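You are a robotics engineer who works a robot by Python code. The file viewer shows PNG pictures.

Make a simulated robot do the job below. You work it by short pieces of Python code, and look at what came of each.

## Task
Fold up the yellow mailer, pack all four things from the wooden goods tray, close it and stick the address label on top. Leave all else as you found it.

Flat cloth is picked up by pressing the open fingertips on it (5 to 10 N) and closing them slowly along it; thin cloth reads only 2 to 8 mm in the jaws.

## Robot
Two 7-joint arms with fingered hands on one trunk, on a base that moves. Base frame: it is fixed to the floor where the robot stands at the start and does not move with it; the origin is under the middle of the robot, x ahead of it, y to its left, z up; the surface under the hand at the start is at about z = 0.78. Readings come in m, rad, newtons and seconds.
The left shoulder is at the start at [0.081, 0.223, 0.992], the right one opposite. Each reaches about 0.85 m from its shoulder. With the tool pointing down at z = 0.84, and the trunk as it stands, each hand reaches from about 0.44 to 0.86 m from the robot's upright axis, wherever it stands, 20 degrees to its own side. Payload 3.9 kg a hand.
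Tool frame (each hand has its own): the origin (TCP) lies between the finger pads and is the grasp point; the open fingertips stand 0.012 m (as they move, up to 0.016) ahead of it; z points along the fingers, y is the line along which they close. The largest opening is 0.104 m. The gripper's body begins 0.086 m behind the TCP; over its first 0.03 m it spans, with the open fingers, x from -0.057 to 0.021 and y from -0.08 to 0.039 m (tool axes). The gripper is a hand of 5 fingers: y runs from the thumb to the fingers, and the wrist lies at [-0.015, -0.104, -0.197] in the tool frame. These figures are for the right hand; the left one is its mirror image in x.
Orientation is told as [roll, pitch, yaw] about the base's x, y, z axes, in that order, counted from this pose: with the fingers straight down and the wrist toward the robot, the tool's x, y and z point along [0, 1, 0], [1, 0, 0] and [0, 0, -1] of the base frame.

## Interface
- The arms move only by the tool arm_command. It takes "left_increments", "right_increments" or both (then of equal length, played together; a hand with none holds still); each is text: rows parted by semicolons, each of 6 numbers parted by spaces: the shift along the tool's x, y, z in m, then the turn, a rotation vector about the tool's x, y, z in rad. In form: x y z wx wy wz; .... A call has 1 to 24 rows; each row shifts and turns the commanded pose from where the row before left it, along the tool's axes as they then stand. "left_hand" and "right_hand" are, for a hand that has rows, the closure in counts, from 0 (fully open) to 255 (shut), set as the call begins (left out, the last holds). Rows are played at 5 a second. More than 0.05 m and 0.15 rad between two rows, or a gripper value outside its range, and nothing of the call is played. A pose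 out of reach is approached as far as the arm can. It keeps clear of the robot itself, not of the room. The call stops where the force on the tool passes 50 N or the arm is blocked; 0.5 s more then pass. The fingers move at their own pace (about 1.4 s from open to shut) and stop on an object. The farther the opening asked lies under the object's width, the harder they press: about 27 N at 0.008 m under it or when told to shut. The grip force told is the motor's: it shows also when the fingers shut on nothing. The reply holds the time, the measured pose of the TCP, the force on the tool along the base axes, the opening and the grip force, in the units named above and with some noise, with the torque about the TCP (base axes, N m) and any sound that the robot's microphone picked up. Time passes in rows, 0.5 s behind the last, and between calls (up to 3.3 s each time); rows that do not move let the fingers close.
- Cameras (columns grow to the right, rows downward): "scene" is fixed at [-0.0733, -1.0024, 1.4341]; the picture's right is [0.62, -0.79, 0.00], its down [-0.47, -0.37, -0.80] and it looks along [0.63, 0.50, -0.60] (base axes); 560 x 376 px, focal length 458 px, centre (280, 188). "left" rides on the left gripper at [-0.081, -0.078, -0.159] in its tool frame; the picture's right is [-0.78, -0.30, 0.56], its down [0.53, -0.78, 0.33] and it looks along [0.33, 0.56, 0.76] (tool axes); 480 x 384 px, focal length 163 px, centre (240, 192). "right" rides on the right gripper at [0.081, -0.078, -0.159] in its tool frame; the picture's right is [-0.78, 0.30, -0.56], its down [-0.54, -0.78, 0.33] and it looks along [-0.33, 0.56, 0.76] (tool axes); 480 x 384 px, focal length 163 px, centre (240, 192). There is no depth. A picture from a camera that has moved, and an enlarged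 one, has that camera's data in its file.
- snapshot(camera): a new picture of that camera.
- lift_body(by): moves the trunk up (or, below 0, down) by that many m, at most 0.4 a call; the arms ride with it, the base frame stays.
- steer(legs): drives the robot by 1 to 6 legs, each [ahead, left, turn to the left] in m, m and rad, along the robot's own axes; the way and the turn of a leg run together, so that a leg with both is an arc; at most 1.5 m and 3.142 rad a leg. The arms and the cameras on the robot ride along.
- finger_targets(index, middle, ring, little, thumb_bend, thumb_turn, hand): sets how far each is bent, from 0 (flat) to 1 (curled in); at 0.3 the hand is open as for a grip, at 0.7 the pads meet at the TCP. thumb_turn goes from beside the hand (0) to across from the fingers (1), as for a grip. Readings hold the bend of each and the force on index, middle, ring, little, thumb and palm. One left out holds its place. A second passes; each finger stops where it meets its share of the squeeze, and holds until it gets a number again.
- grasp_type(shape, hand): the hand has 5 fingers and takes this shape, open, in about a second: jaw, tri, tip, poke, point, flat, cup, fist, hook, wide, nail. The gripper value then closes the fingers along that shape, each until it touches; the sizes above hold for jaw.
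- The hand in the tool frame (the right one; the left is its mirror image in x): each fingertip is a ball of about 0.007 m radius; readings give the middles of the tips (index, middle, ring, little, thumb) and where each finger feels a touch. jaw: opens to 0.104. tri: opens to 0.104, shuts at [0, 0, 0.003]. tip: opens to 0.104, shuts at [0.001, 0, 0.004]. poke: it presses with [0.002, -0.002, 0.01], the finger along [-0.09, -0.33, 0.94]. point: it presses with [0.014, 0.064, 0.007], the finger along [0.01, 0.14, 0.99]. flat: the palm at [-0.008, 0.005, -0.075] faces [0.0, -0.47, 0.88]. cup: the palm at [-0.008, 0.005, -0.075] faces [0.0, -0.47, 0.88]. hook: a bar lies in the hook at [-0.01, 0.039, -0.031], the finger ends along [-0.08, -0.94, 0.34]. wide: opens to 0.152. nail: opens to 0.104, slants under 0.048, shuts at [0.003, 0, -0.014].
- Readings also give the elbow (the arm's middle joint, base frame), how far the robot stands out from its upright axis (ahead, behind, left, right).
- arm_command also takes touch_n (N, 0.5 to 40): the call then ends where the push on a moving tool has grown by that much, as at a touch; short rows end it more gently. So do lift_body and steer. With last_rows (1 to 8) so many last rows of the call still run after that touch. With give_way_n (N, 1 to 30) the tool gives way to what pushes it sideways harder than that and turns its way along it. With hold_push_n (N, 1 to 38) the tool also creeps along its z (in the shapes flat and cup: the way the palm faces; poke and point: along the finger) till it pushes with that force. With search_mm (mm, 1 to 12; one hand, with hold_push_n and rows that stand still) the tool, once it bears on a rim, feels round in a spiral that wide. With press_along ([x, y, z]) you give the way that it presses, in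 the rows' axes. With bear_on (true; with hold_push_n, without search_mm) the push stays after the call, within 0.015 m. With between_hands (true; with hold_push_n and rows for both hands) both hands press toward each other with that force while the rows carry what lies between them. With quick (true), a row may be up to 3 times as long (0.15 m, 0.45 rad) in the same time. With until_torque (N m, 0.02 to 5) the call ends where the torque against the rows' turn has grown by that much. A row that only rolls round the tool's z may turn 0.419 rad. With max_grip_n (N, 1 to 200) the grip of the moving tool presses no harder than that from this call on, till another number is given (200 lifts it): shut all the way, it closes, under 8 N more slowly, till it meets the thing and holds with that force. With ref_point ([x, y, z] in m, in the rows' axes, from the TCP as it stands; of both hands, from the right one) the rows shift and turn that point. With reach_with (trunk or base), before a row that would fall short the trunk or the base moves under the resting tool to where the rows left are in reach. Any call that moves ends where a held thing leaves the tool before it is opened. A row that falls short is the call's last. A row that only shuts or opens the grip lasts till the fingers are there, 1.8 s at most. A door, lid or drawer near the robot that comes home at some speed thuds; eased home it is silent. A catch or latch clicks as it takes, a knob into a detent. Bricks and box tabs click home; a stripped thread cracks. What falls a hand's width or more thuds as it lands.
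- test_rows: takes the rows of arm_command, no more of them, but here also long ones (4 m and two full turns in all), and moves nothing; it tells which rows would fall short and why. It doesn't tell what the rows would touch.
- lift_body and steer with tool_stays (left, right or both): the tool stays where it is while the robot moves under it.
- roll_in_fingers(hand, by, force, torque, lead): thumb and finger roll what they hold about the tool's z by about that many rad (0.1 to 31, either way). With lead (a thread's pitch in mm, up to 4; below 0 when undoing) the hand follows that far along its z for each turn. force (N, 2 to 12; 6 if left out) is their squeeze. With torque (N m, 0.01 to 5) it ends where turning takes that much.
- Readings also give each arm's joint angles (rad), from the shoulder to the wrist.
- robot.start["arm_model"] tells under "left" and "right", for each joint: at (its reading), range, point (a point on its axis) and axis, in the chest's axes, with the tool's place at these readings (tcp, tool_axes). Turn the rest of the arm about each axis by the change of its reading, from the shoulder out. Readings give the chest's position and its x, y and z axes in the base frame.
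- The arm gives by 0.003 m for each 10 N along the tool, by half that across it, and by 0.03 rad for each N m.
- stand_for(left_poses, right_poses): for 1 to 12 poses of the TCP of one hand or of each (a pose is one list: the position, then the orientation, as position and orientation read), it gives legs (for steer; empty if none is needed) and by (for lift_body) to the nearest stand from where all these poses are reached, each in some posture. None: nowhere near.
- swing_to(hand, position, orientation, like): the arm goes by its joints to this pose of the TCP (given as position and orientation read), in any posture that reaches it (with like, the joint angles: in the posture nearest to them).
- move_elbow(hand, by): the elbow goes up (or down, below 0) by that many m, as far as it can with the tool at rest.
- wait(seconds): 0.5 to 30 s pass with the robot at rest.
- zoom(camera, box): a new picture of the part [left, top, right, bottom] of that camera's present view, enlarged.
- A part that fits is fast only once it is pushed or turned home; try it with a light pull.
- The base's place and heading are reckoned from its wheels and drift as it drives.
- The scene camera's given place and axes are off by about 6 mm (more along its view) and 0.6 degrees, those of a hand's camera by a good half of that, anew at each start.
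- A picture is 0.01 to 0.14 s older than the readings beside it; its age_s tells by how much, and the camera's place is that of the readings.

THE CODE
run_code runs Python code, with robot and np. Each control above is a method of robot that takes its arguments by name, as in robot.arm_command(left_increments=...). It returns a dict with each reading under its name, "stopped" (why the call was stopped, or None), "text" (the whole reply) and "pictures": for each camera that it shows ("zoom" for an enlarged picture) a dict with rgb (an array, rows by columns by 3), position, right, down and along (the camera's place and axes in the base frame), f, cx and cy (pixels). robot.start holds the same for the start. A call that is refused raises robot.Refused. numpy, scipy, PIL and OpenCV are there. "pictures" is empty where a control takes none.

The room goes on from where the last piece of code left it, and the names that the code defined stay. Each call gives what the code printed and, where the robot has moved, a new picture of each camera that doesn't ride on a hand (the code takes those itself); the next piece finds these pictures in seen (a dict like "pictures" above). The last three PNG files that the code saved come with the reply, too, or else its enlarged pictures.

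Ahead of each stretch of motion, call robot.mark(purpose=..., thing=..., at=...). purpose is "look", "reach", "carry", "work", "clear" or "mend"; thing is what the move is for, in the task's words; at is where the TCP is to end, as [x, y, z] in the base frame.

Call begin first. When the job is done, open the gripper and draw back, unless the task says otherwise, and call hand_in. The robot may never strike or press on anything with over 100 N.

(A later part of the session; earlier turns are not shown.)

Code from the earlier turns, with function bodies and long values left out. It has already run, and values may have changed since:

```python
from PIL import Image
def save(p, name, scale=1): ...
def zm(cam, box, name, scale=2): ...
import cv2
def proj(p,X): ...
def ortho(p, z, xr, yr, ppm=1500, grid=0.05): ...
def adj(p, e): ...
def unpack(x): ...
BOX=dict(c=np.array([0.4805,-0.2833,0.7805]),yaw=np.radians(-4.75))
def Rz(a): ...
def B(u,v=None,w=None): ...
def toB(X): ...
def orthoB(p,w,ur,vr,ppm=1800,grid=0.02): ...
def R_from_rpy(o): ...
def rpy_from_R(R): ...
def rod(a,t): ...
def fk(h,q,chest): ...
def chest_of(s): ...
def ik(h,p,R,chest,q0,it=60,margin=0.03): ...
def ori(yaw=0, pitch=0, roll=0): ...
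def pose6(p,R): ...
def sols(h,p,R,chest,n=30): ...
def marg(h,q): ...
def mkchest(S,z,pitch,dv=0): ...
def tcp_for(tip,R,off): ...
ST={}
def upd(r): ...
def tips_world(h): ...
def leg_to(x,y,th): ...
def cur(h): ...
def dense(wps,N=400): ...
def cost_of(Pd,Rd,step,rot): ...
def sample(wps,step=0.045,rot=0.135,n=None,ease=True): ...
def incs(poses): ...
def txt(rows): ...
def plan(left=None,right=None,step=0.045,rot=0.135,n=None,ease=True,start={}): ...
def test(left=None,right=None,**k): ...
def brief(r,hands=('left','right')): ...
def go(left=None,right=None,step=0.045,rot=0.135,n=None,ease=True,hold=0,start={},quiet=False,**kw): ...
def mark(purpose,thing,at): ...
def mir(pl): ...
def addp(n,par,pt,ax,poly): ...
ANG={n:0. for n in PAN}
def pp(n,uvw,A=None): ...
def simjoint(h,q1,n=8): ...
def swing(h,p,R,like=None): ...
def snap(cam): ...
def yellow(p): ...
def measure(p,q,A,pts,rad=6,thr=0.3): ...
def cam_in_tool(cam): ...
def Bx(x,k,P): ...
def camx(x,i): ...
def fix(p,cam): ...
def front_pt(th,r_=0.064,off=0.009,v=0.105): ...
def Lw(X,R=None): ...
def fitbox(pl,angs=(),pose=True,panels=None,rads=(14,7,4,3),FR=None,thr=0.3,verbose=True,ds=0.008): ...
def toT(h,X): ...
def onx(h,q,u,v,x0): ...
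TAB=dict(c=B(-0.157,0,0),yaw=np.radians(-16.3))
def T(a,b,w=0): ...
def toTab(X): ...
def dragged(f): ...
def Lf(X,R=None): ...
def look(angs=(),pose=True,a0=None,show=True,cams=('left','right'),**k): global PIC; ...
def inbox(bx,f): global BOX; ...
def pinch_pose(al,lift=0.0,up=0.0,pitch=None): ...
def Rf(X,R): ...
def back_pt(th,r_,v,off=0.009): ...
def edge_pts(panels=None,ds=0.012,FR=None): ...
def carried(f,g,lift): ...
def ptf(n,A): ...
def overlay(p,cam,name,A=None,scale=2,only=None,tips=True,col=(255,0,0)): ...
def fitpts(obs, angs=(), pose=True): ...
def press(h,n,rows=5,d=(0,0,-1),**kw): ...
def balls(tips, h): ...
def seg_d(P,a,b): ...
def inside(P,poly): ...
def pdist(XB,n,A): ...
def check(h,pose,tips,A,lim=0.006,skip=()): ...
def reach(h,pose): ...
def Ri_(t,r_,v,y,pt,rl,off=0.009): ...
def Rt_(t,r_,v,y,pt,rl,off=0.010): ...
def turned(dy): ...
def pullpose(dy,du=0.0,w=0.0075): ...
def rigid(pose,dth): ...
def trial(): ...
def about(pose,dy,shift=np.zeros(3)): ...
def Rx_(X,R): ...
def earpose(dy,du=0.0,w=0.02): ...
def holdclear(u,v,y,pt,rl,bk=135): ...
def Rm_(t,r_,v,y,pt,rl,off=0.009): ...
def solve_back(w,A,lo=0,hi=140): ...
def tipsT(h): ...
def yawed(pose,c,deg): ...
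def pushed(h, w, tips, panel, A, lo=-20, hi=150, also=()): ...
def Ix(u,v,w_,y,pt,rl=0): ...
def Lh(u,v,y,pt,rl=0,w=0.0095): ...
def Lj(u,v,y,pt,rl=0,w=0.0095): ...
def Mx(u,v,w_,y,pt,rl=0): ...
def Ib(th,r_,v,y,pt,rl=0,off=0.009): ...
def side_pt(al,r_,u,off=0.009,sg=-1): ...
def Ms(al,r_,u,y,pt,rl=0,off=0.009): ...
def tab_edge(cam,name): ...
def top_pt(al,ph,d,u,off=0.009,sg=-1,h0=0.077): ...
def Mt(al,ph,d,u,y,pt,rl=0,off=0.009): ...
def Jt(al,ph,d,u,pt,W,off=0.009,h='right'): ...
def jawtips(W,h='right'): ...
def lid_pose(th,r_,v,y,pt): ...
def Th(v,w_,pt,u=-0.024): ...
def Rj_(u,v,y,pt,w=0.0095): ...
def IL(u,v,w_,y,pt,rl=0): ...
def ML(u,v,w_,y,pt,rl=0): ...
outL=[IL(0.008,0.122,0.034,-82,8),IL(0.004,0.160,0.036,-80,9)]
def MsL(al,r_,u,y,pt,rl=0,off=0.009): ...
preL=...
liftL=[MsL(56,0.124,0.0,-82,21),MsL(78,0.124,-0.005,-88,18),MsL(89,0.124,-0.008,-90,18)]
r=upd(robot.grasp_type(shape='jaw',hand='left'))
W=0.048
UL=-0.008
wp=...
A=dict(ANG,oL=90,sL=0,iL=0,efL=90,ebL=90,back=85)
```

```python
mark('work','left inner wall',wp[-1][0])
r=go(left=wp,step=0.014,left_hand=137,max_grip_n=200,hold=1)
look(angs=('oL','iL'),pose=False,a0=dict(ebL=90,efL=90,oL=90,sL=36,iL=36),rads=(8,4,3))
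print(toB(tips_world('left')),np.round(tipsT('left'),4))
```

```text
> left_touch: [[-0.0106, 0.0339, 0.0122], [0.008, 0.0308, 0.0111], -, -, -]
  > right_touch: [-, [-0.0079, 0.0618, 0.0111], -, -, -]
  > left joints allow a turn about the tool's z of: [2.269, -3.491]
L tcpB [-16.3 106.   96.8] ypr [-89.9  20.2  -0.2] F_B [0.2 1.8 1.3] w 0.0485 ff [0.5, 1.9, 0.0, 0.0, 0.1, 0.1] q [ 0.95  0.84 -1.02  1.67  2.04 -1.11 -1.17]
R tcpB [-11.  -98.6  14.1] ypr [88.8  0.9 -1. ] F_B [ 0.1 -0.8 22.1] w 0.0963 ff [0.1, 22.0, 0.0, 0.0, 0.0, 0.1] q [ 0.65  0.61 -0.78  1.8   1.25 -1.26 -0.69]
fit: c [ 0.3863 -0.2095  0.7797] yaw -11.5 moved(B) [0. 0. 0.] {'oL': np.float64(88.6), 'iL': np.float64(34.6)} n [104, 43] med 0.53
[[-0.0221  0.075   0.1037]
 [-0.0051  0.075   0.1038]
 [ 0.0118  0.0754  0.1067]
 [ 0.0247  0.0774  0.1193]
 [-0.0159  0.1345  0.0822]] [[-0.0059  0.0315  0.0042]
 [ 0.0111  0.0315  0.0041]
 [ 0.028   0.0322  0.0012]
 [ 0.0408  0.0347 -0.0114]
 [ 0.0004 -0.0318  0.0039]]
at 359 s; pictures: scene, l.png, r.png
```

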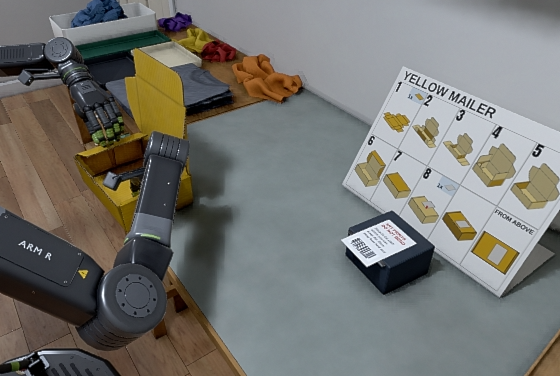

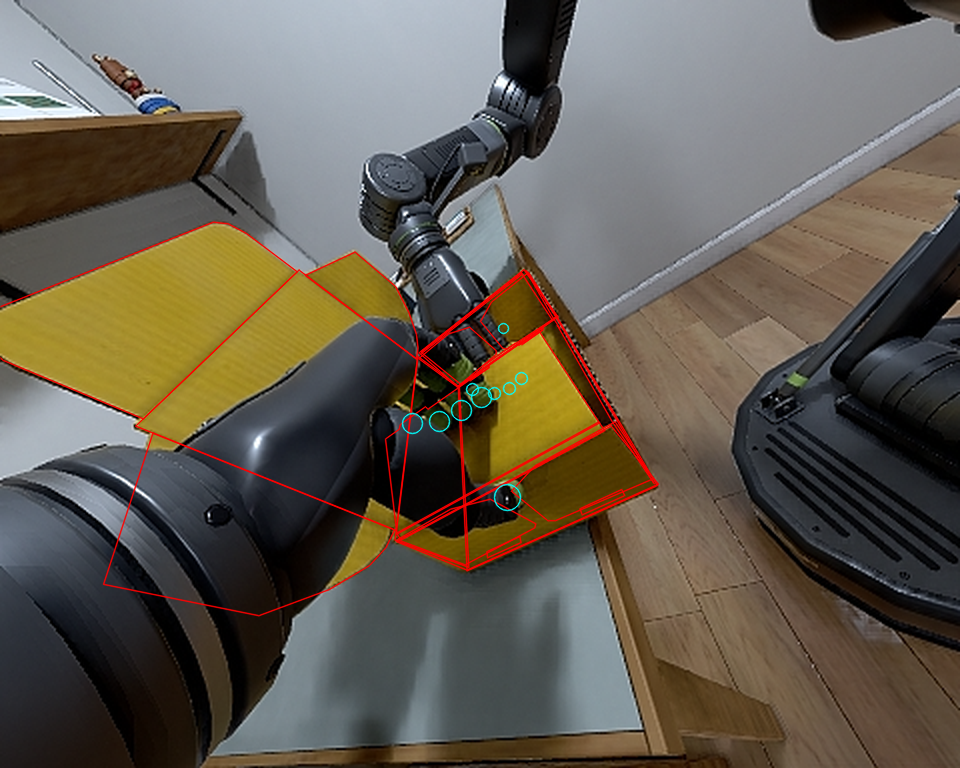

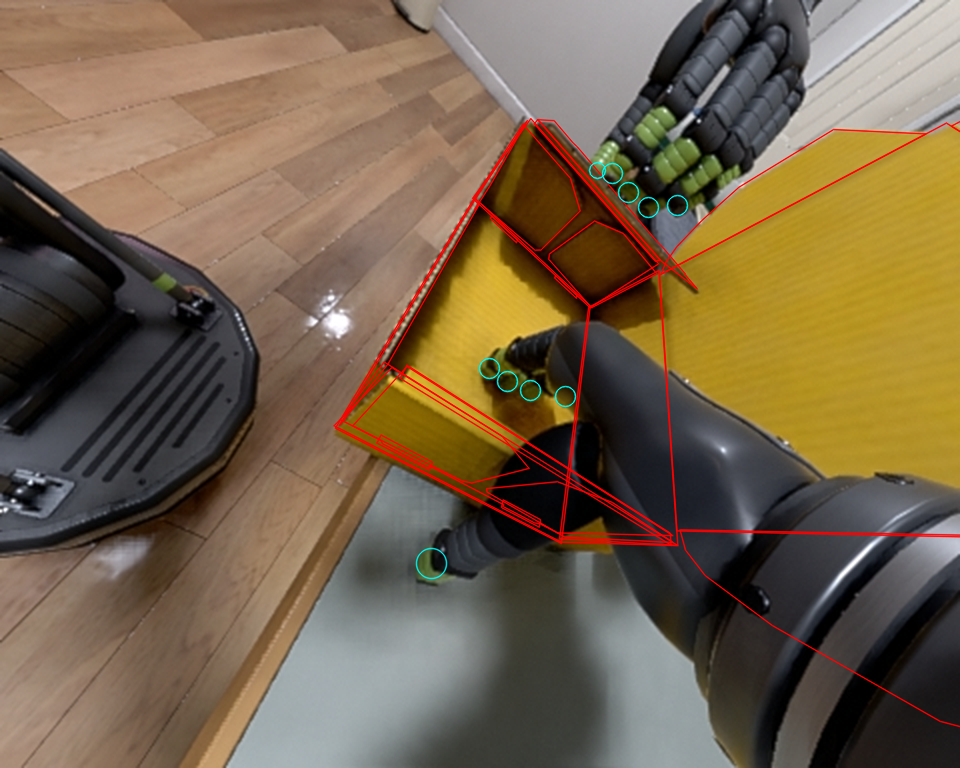

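```python
TL=tipsT('left')
def ThL(v,w_,pt,u=-0.008): R=ori(-90,pt,0); return (tcp_for(B(u,v,w_),R,TL[4]),R)
wp=[ThL(0.1315,0.064,19,-0.012),ThL(0.131,0.052,14),ThL(0.131,0.039,8)]
mark('work','left inner wall',wp[-1][0])
r=go(left=wp,step=0.009)
w=(B(-0.008,0.1125,0.026),ori(-90,4,0))
r=go(left=[w],n=6,ease=False,hold=2,left_hand=255,max_grip_n=10)
look(angs=('oL','iL'),pose=False,a0=dict(oL=90,sL=80,iL=82),rads=(8,4,3))
print(toB(tips_world('left')))
```

```text
> left_touch: [-, [0.0133, 0.029, 0.0114], -, -, -]
  > right_touch: [-, [-0.0077, 0.0614, 0.0128], -, -, -]
  > left joints allow a turn about the tool's z of: [2.443, -3.316]
L tcpB [-10.2  98.   47.1] ypr [-90.    7.7   0. ] F_B [-0.2 -1.7  2.6] w 0.0476 ff [0.1, 2.1, 0.0, 0.1, 0.0, 0.1] q [ 1.03  0.78 -1.18  1.66  1.8  -1.08 -1.03]
R tcpB [-11.  -98.7  14.6] ypr [88.9  0.9 -1. ] F_B [ 0.9 -0.9 21.9] w 0.0963 ff [0.0, 22.2, 0.1, 0.1, 0.0, 0.1] q [ 0.66  0.61 -0.78  1.81  1.25 -1.27 -0.69]
STOPPED: stopped in row 7 (left hand): the held thing left the tool; the commanded pose is now the measured one
  > left_touch: [[-0.0059, 0.0161, 0.0053], [0.0105, 0.0158, 0.0046], -, -, [-0.0021, -0.01, 0.0032]]
  > right_touch: [-, [-0.008, 0.0618, 0.0107], -, -, -]
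  > left joints allow a turn about the tool's z of: [2.443, -2.443]
  > stopped in row 7 (left hand): the held thing left the tool; the commanded pose is now the measured one
L tcpB [ -9.  111.5  27.9] ypr [-90.2   4.5  -0.3] F_B [-0.2 -0.  -0.9] w 0.0288 ff [1.9, 0.4, 0.0, 0.1, 2.9, 0.0] q [ 1.03  0.77 -1.2   1.62  1.76 -1.1  -1.04]
R tcpB [-10.8 -98.2  14. ] ypr [89.   0.9 -0.9] F_B [-0.4 -0.3 21.1] w 0.0964 ff [0.0, 21.7, 0.1, 0.1, 0.1, 0.0] q [ 0.66  0.61 -0.78  1.81  1.25 -1.27 -0.69]
fit: c [ 0.3863 -0.2095  0.7797] yaw -11.5 moved(B) [0. 0. 0.] {'oL': np.float64(81.7), 'iL': np.float64(51.4)} n [72, 43] med 1.05
[[-0.0154  0.0904  0.0253]
 [ 0.002   0.0888  0.026 ]
 [ 0.0177  0.0886  0.0298]
 [ 0.0336  0.0912  0.0418]
 [-0.0099  0.1274  0.0246]]
at 364 s; pictures: scene, l.png, r.png
```

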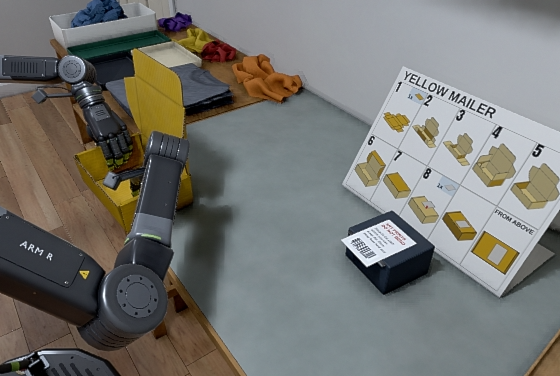

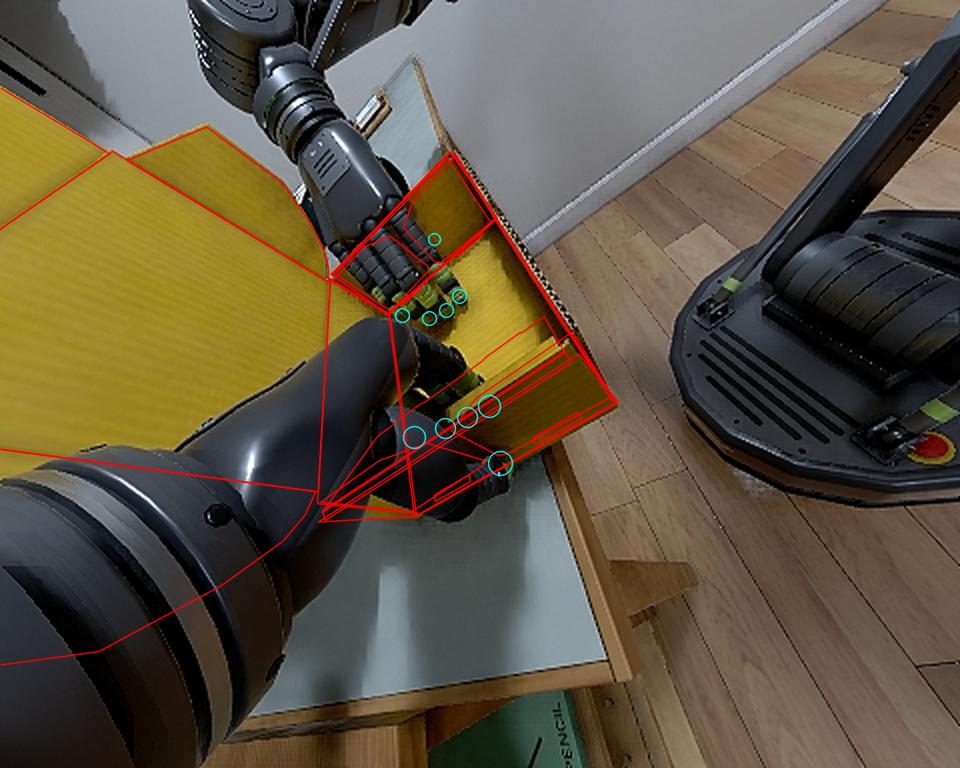

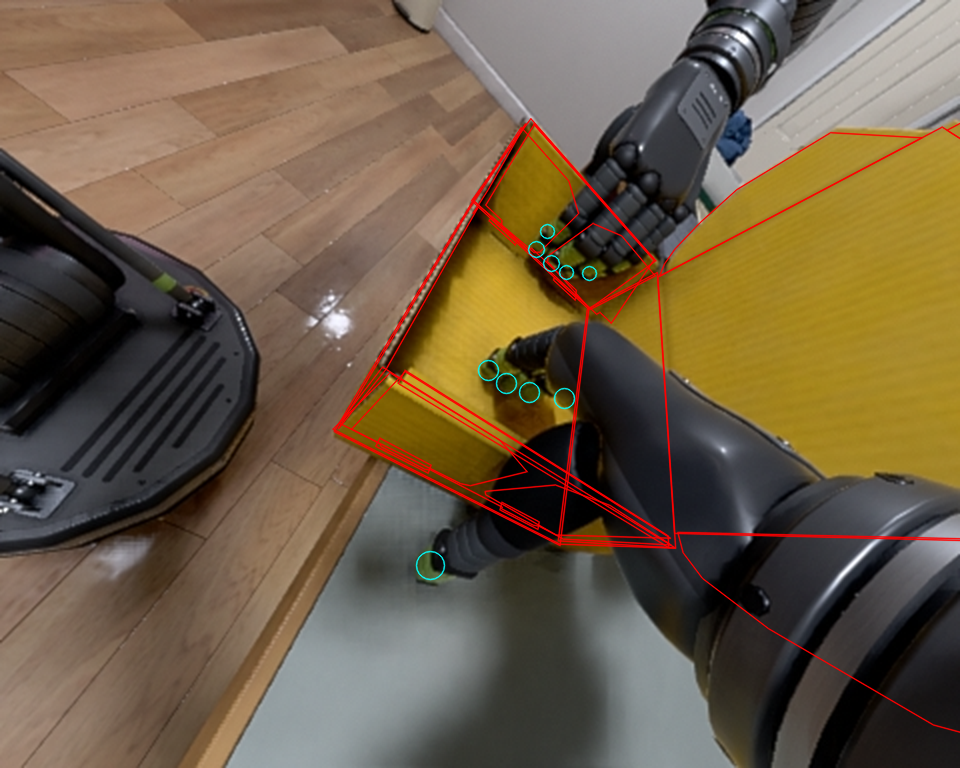

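```python
w=(B(-0.009,0.1185,0.027),ori(-90,11,0))
mark('work','left inner wall',w[0])
r=go(left=[w],n=6,ease=False,hold=4,left_hand=255,max_grip_n=25)
print(np.round(tipsT('left'),4),toB(tips_world('left')))
zm('right',[230,50,350,170],'z.png',2)
```

```text
> left_mean force: [-1.24, -1.31, 0.1]
  > left_touch: [[-0.0061, 0.0065, 0.002], [0.0102, 0.0075, 0.002], [0.0271, 0.0079, -0.002], [0.0434, 0.01, -0.013], [-0.0006, -0.0017, 0.001]]
  > right_mean force: [-0.47, -1.39, 21.84]
  > right_touch: [-, [-0.0081, 0.062, 0.0111], -, -, -]
  > left joints allow a turn about the tool's z of: [2.269, -3.491]
L tcpB [ -7.9 119.6  27.7] ypr [-90.3  10.9   0.5] F_B [-1.1 -2.4 -0.5] w 0.0114 ff [11.3, 5.2, 1.6, 3.6, 19.7, 0.0] q [ 0.96  0.8  -1.13  1.59  1.88 -1.08 -1.19]
R tcpB [ -10.1 -100.3   13.5] ypr [88.9  0.9 -1. ] F_B [-0.4 -1.  21.7] w 0.0966 ff [0.1, 21.8, 0.0, 0.1, 0.1, 0.0] q [ 0.66  0.61 -0.78  1.81  1.25 -1.27 -0.69]
[[-0.0056  0.0123  0.0026]
 [ 0.0114  0.0116  0.0035]
 [ 0.0275  0.0125 -0.0011]
 [ 0.0433  0.0135 -0.0116]
 [-0.0015 -0.0069  0.0013]] [[-0.0136  0.1071  0.0274]
 [ 0.0034  0.1075  0.0266]
 [ 0.0195  0.1074  0.0314]
 [ 0.0352  0.1084  0.042 ]
 [-0.0094  0.1262  0.0251]]
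at 367 s; pictures: scene, z.png
```

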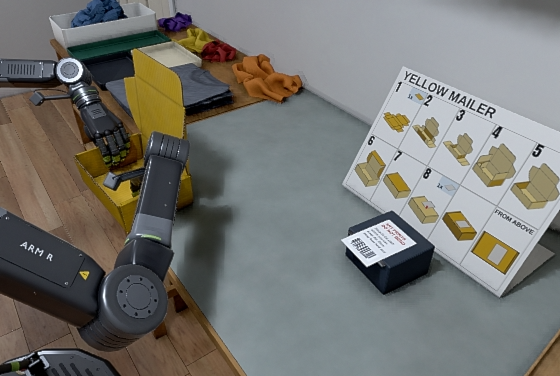

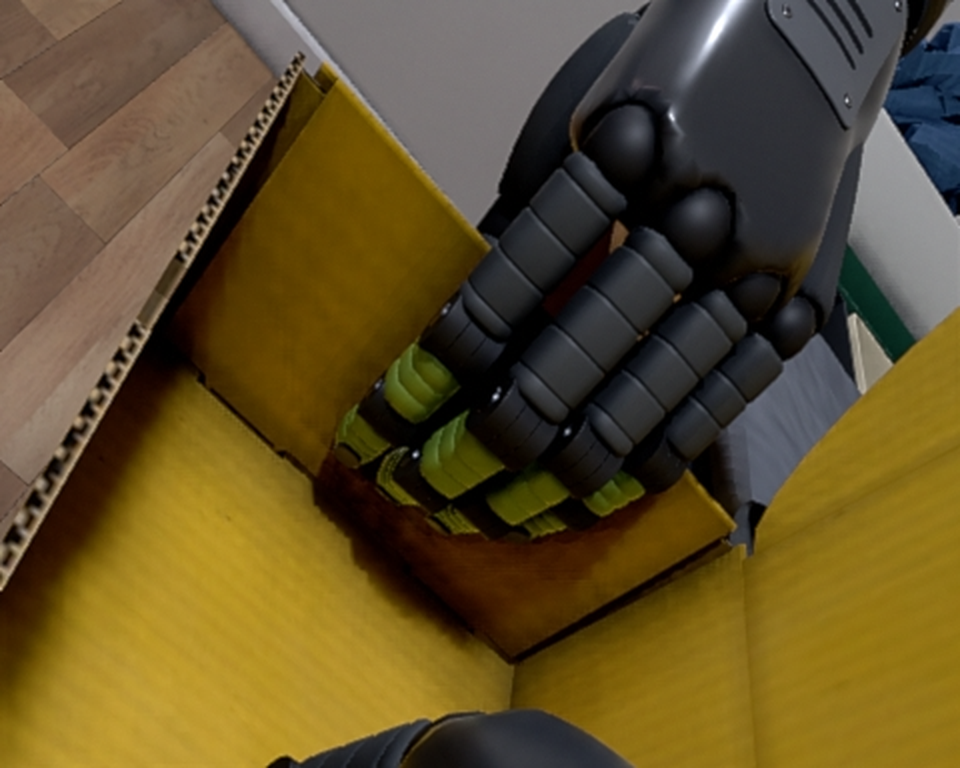

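```python
pL,RL_=cur('left')
mark('work','left inner wall',pL-[0,0,0.003])
r=go(left=[(pL,ori(-90,3,0))],n=6,hold=3,left_hand=255,max_grip_n=200,hold_push_n=13,press_along=[float(x) for x in RL_.T@[0,0,-1.]])
print(r.get('heard'))
zm('right',[230,50,350,170],'z.png',2)
```

```text
> left_mean force: [-2.97, 0.58, 13.17]
  > left_touch: [[-0.0052, 0.0062, 0.0028], [0.0111, 0.0067, 0.0028], [0.0264, 0.0074, -0.001], [0.0431, 0.0077, -0.0122], [-0.001, -0.0018, 0.001]]
  > right_mean force: [1.25, -0.44, 20.93]
  > right_touch: [-, [-0.007, 0.0616, 0.0102], -, -, -]
  > left joints allow a turn about the tool's z of: [2.443, -2.443]
L tcpB [ -8.4 117.8  26.2] ypr [-90.1   3.2   0.2] F_B [-3.4 -0.3 12.6] w 0.0112 ff [11.5, 7.8, 1.6, 2.3, 23.3, 0.0] q [ 1.02  0.78 -1.2   1.62  1.74 -1.11 -1.04]
R tcpB [ -10.3 -100.4   13.5] ypr [88.8  0.8 -1. ] F_B [ 1.6 -0.3 21.2] w 0.0965 ff [0.1, 20.8, 0.1, 0.0, 0.0, 0.1] q [ 0.66  0.61 -0.78  1.81  1.25 -1.27 -0.68]
None
at 370 s; pictures: scene, z.png
```

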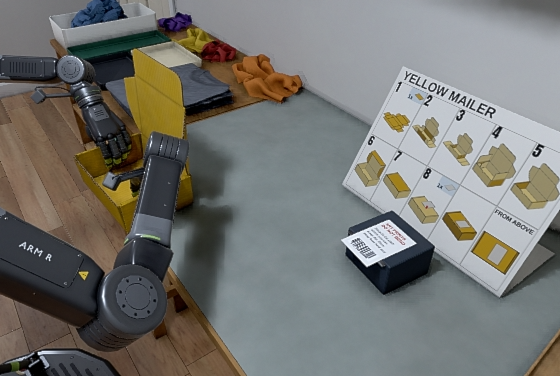

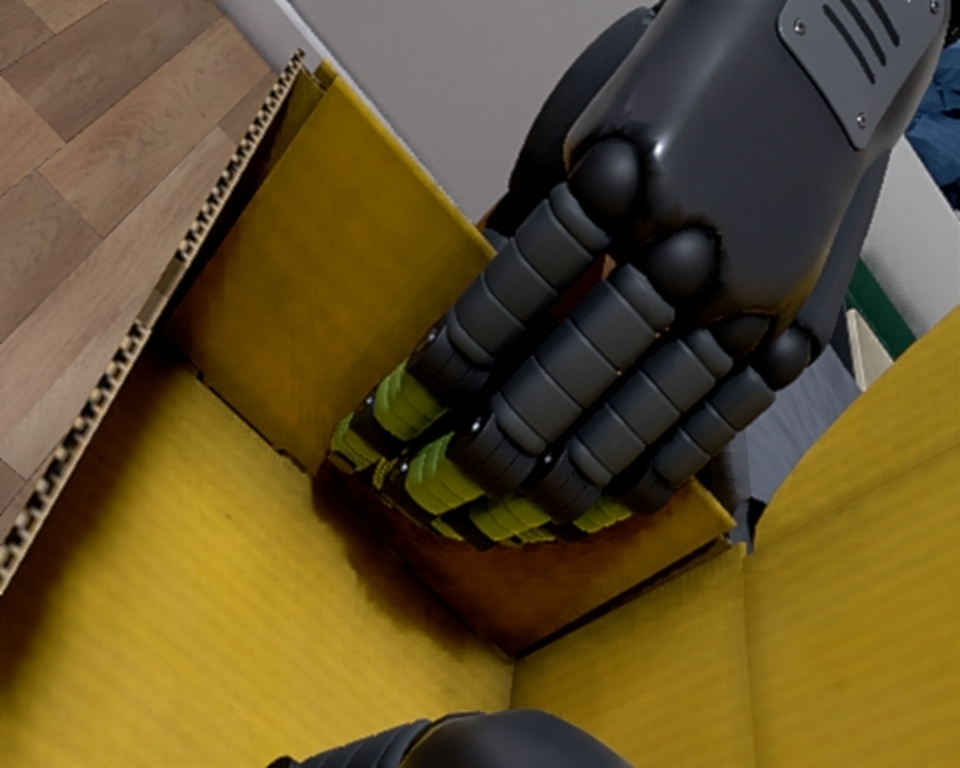

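```python
zm('right',[245,95,285,127],'z.png',2)
zm('left',[230,150,320,222],'z2.png',2)
print(r['text'][:300])
```

```text
clock: 369.1
left_position: [0.4016, -0.0924, 0.8059]
left_orientation: [0.003, -0.055, -1.773]
left_contact_force: [-3.4, 0.4, 12.6]
left_mean force: [-2.97, 0.58, 13.17]
left_wrist_torque: [-0.05, -0.07, -0.21]
left_gripper_width: 0.0112
left_gripper_force: 27.1
left_shape: jaw
left_bend: [0.68, 0
at 372 s; pictures: z.png, z2.png
```

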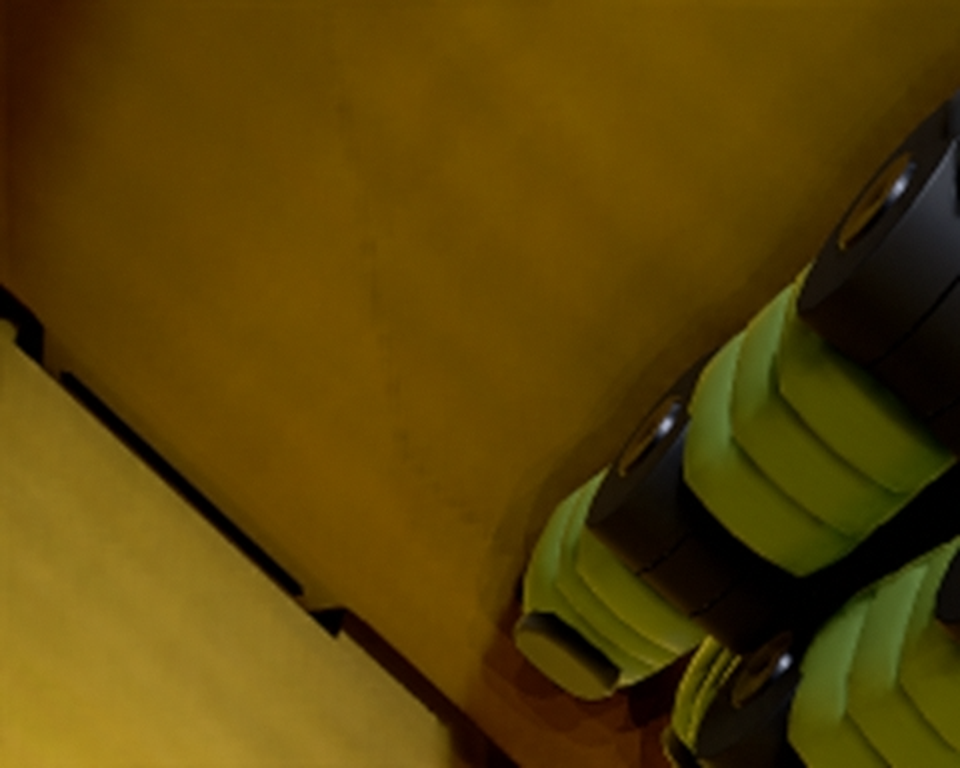

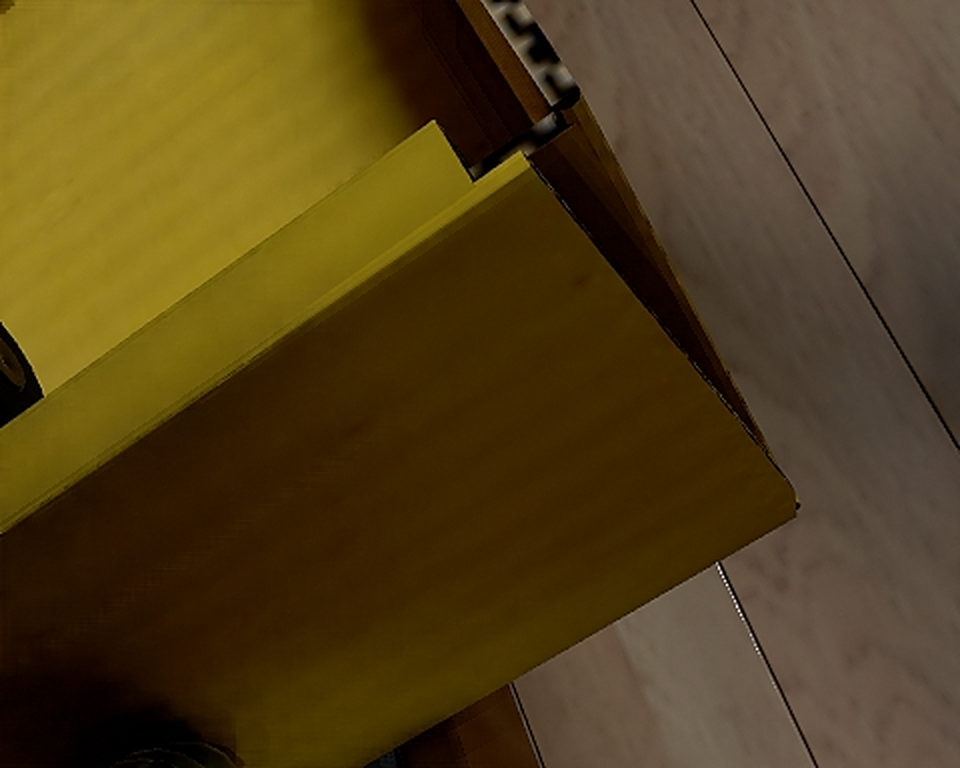

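```python
pL,RL_=cur('left')
r=go(left=[(pL,ori(-90,-6,0))],n=6,hold=2,hold_push_n=16,press_along=[float(x) for x in RL_.T@[0,0,-1.]])
print(r.get('heard'))
zm('right',[245,95,285,127],'z.png',2)
```

```text
> left_mean force: [-3.47, -0.31, 15.8]
  > left_touch: [[-0.0059, 0.0064, 0.0029], [0.0115, 0.0069, 0.0006], [0.0276, 0.0054, -0.001], [0.0434, 0.0057, -0.012], [-0.0015, -0.0031, 0.001]]
  > right_mean force: [2.14, -0.33, 20.72]
  > right_touch: [-, [-0.0069, 0.0621, 0.0119], -, -, -]
  > left joints allow a turn about the tool's z of: [2.443, -2.269]
L tcpB [ -8.3 118.   26.6] ypr [-89.8  -5.6  -0.1] F_B [-2.7 -1.6 14.6] w 0.0119 ff [13.0, 8.3, 1.0, 1.0, 22.3, 0.0] q [ 1.09  0.73 -1.26  1.65  1.6  -1.17 -0.88]
R tcpB [-10.4 -98.7  14.2] ypr [88.7  0.9 -1.1] F_B [ 1.6 -0.8 22.2] w 0.0958 ff [0.0, 21.5, 0.0, 0.0, 0.1, 0.1] q [ 0.66  0.61 -0.78  1.81  1.25 -1.26 -0.68]
None
at 377 s; pictures: scene, z.png
```

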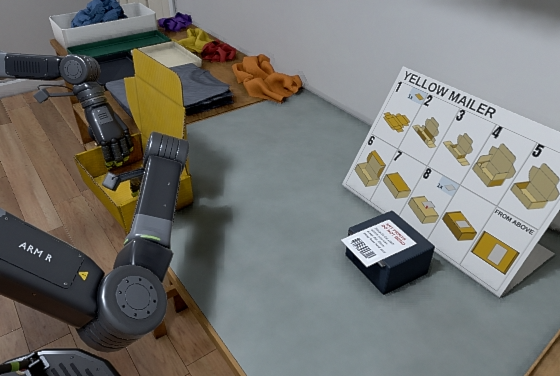

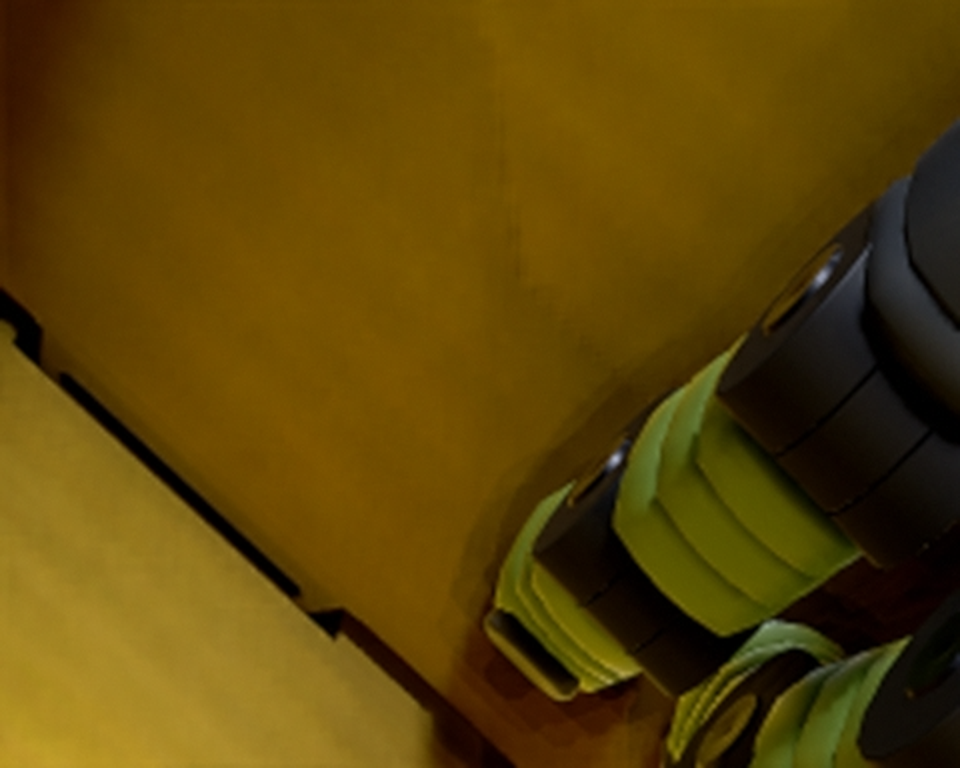

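```python
pL,RL_=cur('left'); tw=toB(tips_world('left')); vc=(tw[1,1]+tw[4,1])/2-0.0008; print('wall centre',vc)
Wp=0.030; Rp_=ori(-90,10,0); tp=jawtips(Wp,'left')
above=(tcp_for(B(-0.002,vc-0.0015,0.0905),Rp_,tp[1]),Rp_)
mark('work','left inner wall',above[0]-[0,0,0.005])
st0={'left':(pL+[0,0,-0.005],RL_)}
r=go(left=[(pL+[0,0,0.002],ori(-90,0,0))],n=3,left_hand=181,start=st0,quiet=True); print(r.get('heard'),r['left_gripper_width'])
r=go(left=[(B(-0.010,vc+0.002,0.066),ori(-90,6,0)),(B(-0.012,vc+0.006,0.090),Rp_),above],step=0.02)
print(toB(tips_world('left')))
zm('right',[230,30,350,150],'z.png',2)
```

```text
wall centre 0.11552976217052022
None 0.0314
  > right_touch: [-, [-0.0079, 0.0618, 0.0122], -, -, -]
  > left joints allow a turn about the tool's z of: [2.443, -3.316]
L tcpB [-12.7 135.2  90.4] ypr [-89.9  10.   -0.1] F_B [-0.7  0.3  0.5] w 0.0314 ff [0.1, 0.1, 0.1, 0.1, 0.0, 0.0] q [ 1.03  0.86 -1.07  1.68  1.9  -1.18 -1.07]
R tcpB [ -9.9 -98.5  13.6] ypr [88.8  1.  -1. ] F_B [ 0.2 -1.7 22.2] w 0.0967 ff [0.1, 22.6, 0.0, 0.0, 0.1, 0.0] q [ 0.66  0.61 -0.78  1.81  1.25 -1.26 -0.69]
[[-0.0195  0.1132  0.0897]
 [-0.0015  0.113   0.09  ]
 [ 0.0155  0.1126  0.0939]
 [ 0.0305  0.113   0.1067]
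 [-0.0128  0.1571  0.0837]]
at 381 s; pictures: scene, z.png
```

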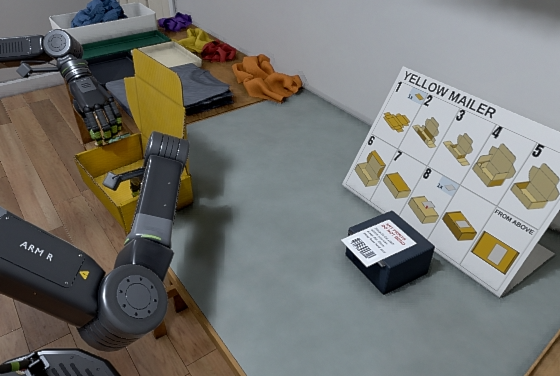

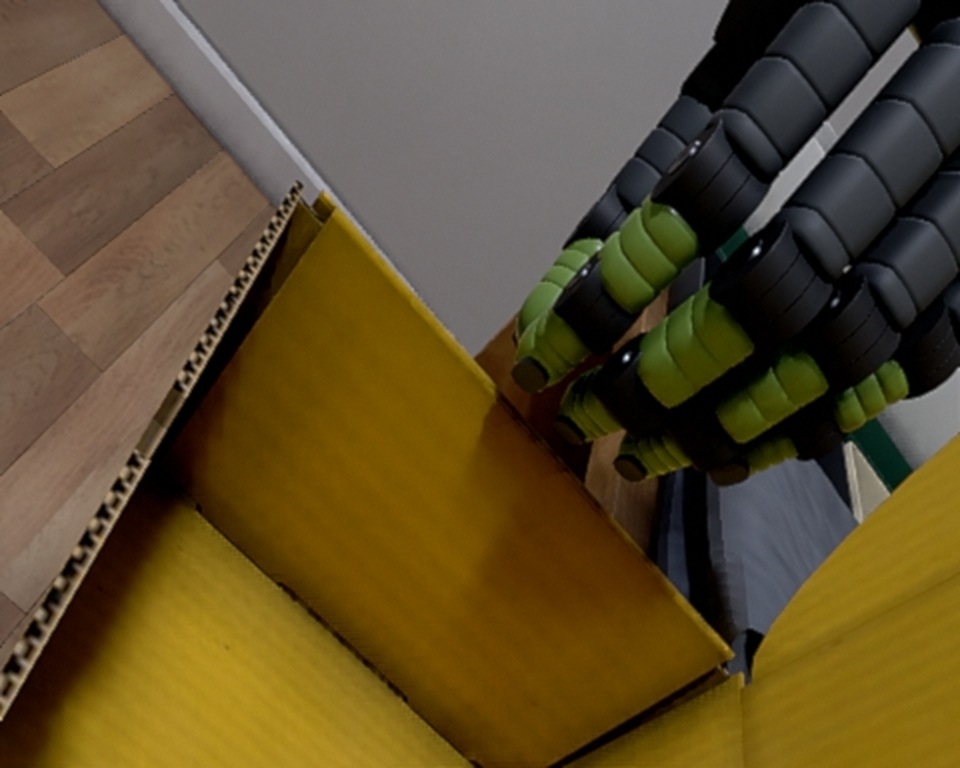

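```python
Z=zm('left',[210,150,330,246],'z.png',2)
q=fix(Z,'left'); im=np.array(Image.open('z.png'))
for v_,col in ((0.110,(255,0,0)),(0.115,(0,255,0)),(0.120,(0,0,255))):
    for u_ in np.arange(-0.08,0.0,0.005):
        c=proj(q,B(u_,v_,0.077))*2; cv2.circle(im,(int(c[0]),int(c[1])),2,col,-1)
for X in tips_world('left'):
    c=proj(q,X)*2; cv2.circle(im,(int(c[0]),int(c[1])),5,(0,255,255),1)
Image.fromarray(im).save('z.png')
```

```text
at 383 s; pictures: z.png
```

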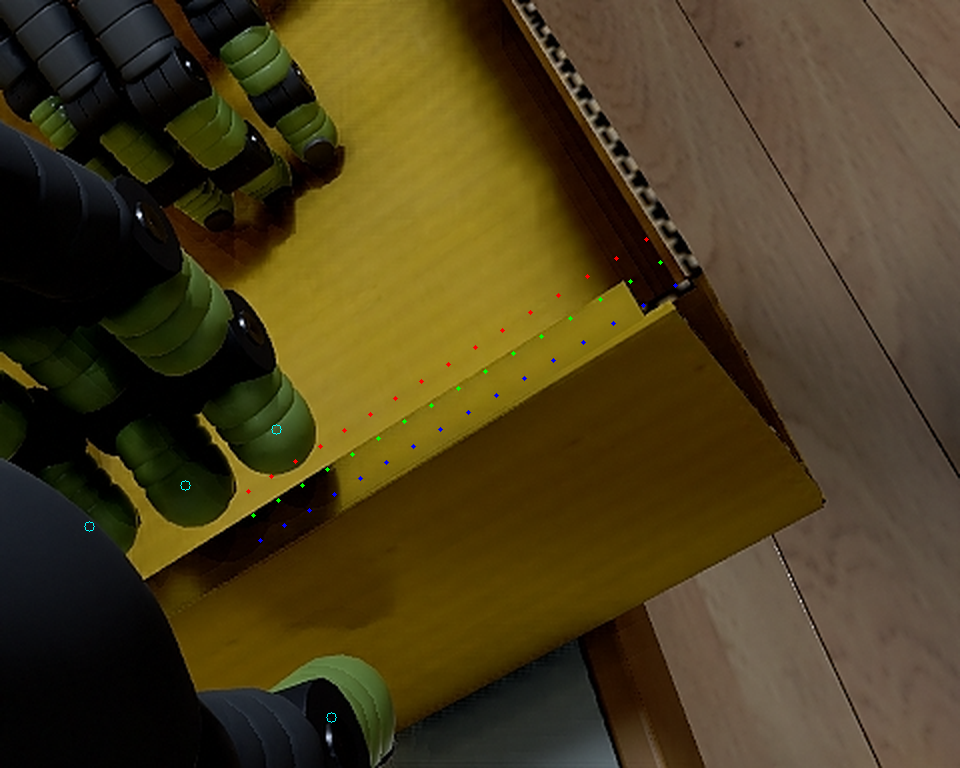

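```python
pL,RL_=cur('left')
w=(pL+Rz(BOX['yaw'])@[0,0.0035,-0.003],RL_)
r=go(left=[w],n=2,hold=6,hold_push_n=16,press_along=[float(x) for x in RL_.T@[0,0,-1.]])
print(r.get('heard'),toB(tips_world('left')))
zm('right',[230,30,350,150],'z.png',2)
```

```text
> left_mean force: [-1.85, -0.91, 16.04]
  > left_touch: [[-0.0053, 0.0202, 0.0098], [0.0109, 0.0203, 0.0102], -, -, -]
  > right_mean force: [0.89, -2.14, 20.52]
  > right_touch: [-, [-0.0078, 0.0632, 0.0108], -, -, -]
  > left joints allow a turn about the tool's z of: [2.269, -3.491]
  > heard: click, click
L tcpB [-13.1 134.6  82.1] ypr [-90.   10.8   0.6] F_B [-2.2 -1.5 16.8] w 0.0312 ff [1.3, 15.2, 0.1, 0.1, 0.0, 0.0] q [ 1.    0.86 -1.06  1.66  1.91 -1.17 -1.11]
R tcpB [-10.6 -99.1  13.8] ypr [88.8  0.8 -1. ] F_B [ 2.1 -1.4 20.5] w 0.0967 ff [0.0, 20.9, 0.0, 0.1, 0.0, 0.1] q [ 0.66  0.61 -0.78  1.81  1.25 -1.27 -0.68]
click, click [[-0.0199  0.1126  0.0817]
 [-0.0019  0.1115  0.0825]
 [ 0.0151  0.112   0.0862]
 [ 0.0299  0.1126  0.0991]
 [-0.0131  0.1565  0.0751]]
at 387 s; pictures: scene, z.png
```

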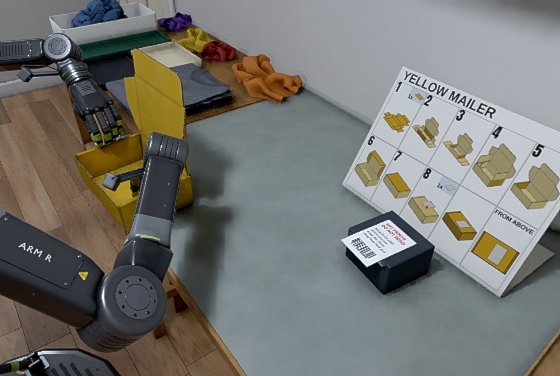

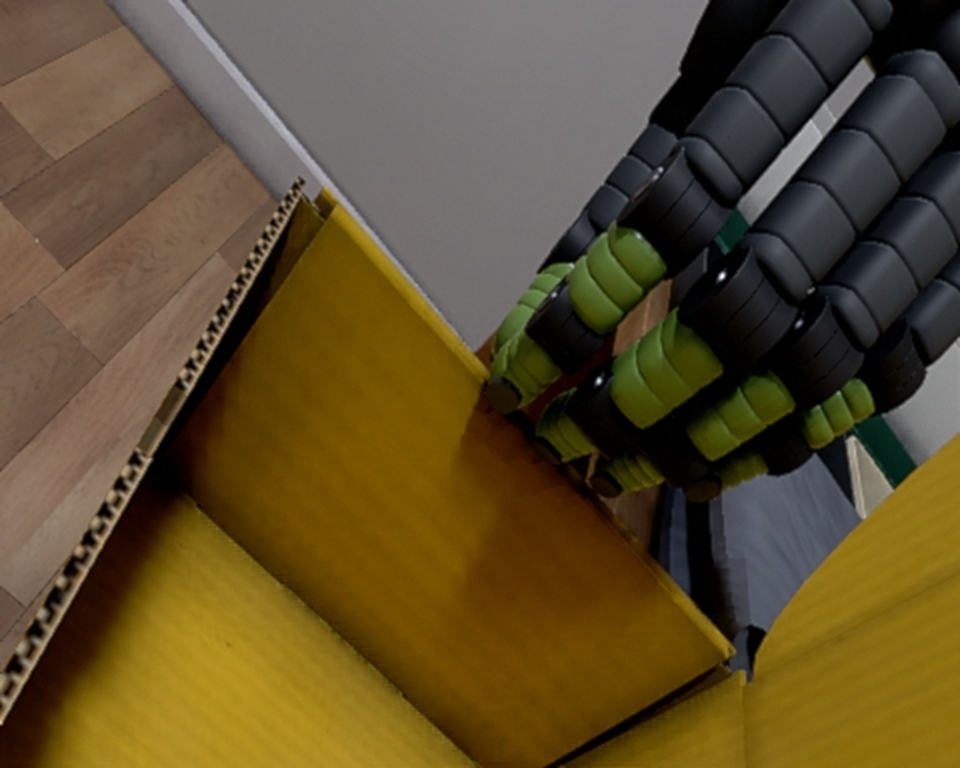

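```python
ANG.update(oL=90,sL=90,iL=90,efL=90,ebL=90,oR=90,sR=90,iR=90,efR=90,ebR=90)
p=snap('left'); save(p,'l.png',2)
print(TAB, toTab(np.array([[0.2,-1.03,0.78],[0.65,-1.03,0.78],[0.2,-1.3,0.78],[0.65,-1.3,0.78],[0.55,-0.77,0.85]])))
print(np.round(proj(fix(p,'left'),np.array([[0.2,-1.03,0.78],[0.65,-1.03,0.78],[0.2,-1.3,0.78],[0.65,-1.3,0.78]]))))
print(toTab(np.array([*ST['robot x, y, heading'][:2],0.78])),ST['stands out'])
print([k for k in ('Z1','Z2','Z3','Zh','Zt','Zu','ZR','S0','R0','L0') if k in globals()])
zm('left',[150,30,270,126],'z.png',2)
save(robot.start['pictures']['right'],'r0.png',2)
```

```text
{'c': array([ 0.3303, -0.2617,  0.7797]), 'yaw': np.float64(-0.2844886680750757)} [[ 0.0906 -0.7739  0.0003]
 [ 0.5225 -0.6476  0.0003]
 [ 0.1664 -1.0331  0.0003]
 [ 0.5983 -0.9068  0.0003]
 [ 0.3536 -0.4262  0.0703]]
[[218.  83.]
 [168. 141.]
 [209.  80.]
 [168. 129.]]
[-0.3831 -0.0165  0.0003] [0.51, 0.386, 0.538, 0.479]
['Z1', 'Z2', 'Z3', 'Zh', 'Zt', 'Zu', 'ZR', 'S0', 'R0', 'L0']
at 390 s; pictures: l.png, z.png, r0.png
```

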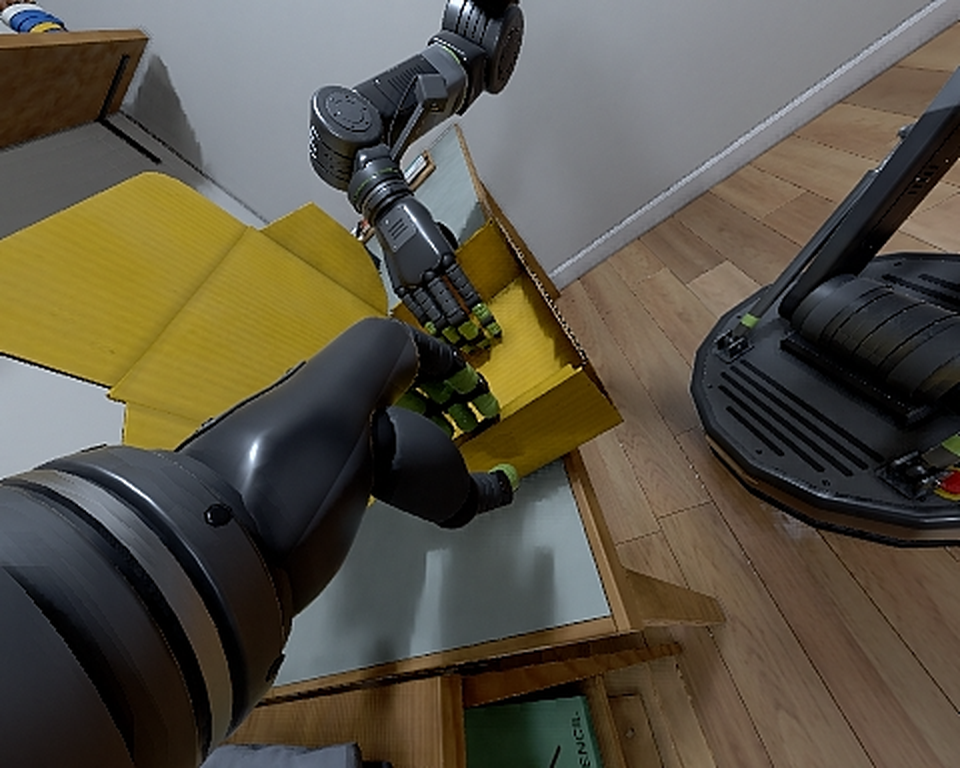

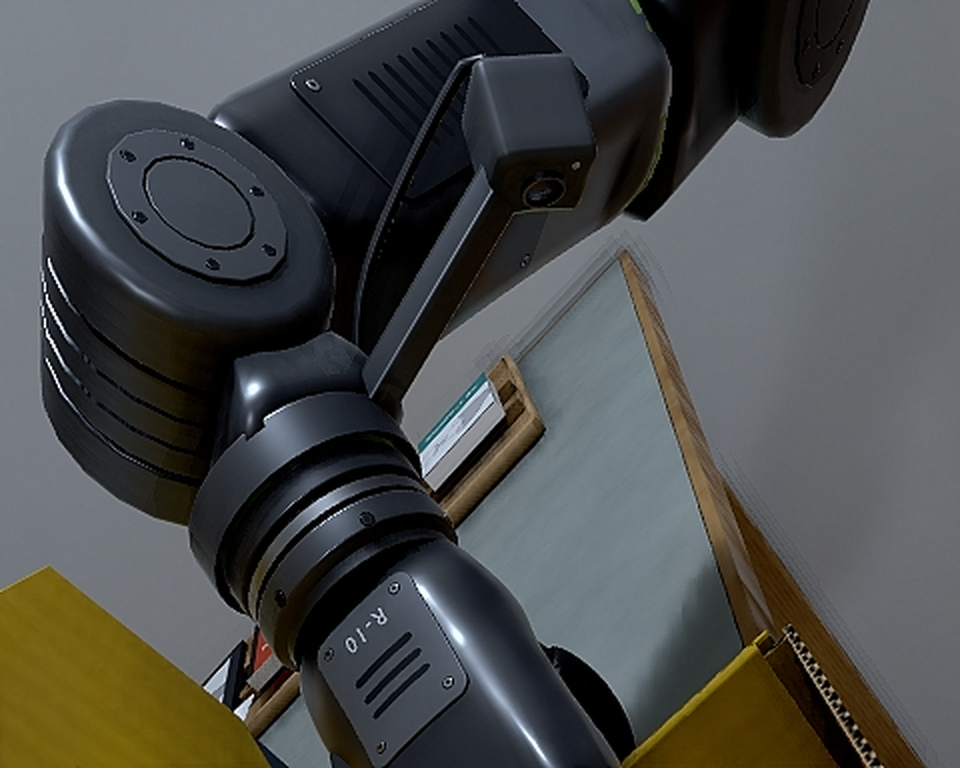

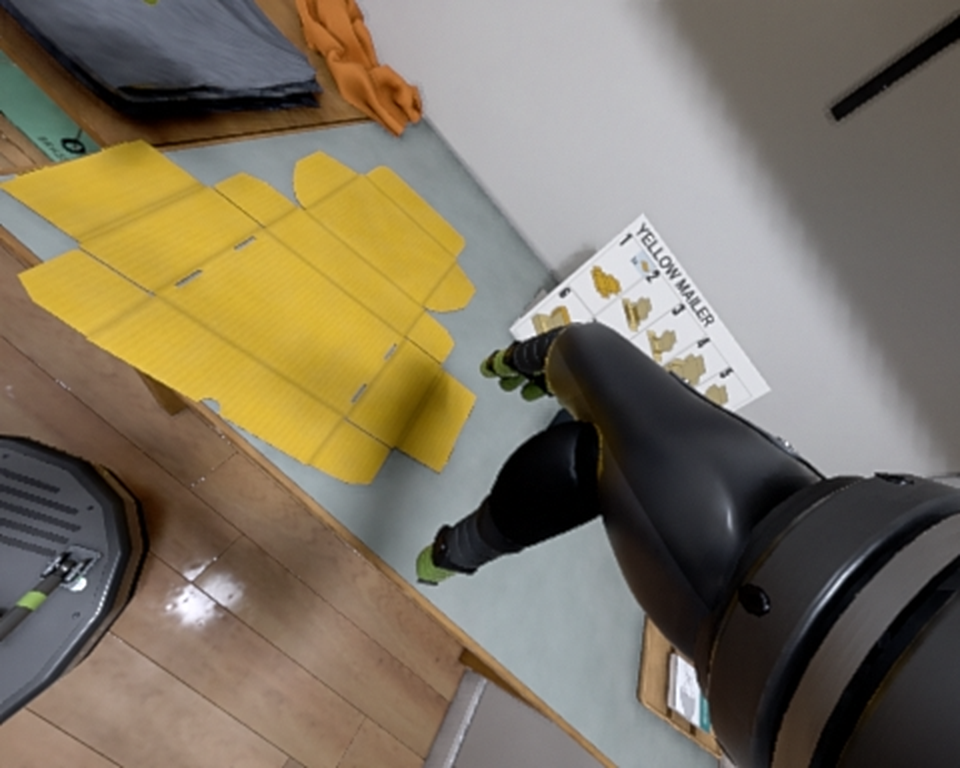

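```python
print(ST.keys())
print(BOX,TAB,ANG)
for c in ['scene','left','right']:
    p=snap(c); save(p,c+'.png',2)
```

```text
dict_keys(['stopped', 'clock', 'left_position', 'left_orientation', 'left_contact_force', 'left_wrist_torque', 'left_gripper_width', 'left_gripper_force', 'left_shape', 'left_bend', 'left_finger forces', 'left_fingertips', 'left_joint angles', 'left_elbow', 'right_position', 'right_orientation', 'right_contact_force', 'right_wrist_torque', 'right_gripper_width', 'right_gripper_force', 'right_shape', 'right_bend', 'right_finger forces', 'right_fingertips', 'right_joint angles', 'right_elbow', 'trunk travel left (down, up)', 'robot x, y, heading', 'stands out', 'chest position', 'chest axes', 'arm_model', "right joints allow a turn about the tool's z of", 'left_mean force', 'right_mean force', 'right_still pressing with', 'right_touch', "left joints allow a turn about the tool's z of", 'left_touch', 'left_still pressing with', 'stopped in row 8 (right hand)', 'stopped in row 4 (right hand)', 'heard', 'stopped in row 7 (left hand)'])
{'c': array([ 0.3863, -0.2095,  0.7797]), 'yaw': np.float64(-0.2007128639793479)} {'c': array([ 0.3303, -0.2617,  0.7797]), 'yaw': np.float64(-0.2844886680750757)} {'base': 0.0, 'front': np.float64(87.28318123898772), 'back': 85, 'lid': 1, 'tuck': np.float64(0.30026219951114286), 'efL': 90, 'ebL': 90, 'dL': 0.0, 'oL': 90, 'sL': 90, 'iL': 90, 'efR': 90, 'ebR': 90, 'dR': 33, 'oR': 90, 'sR': 90, 'iR': 90, 'bz': 0, 'bp': 0, 'br': 0}
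at 393 s; pictures: scene.png, left.png, right.png
```

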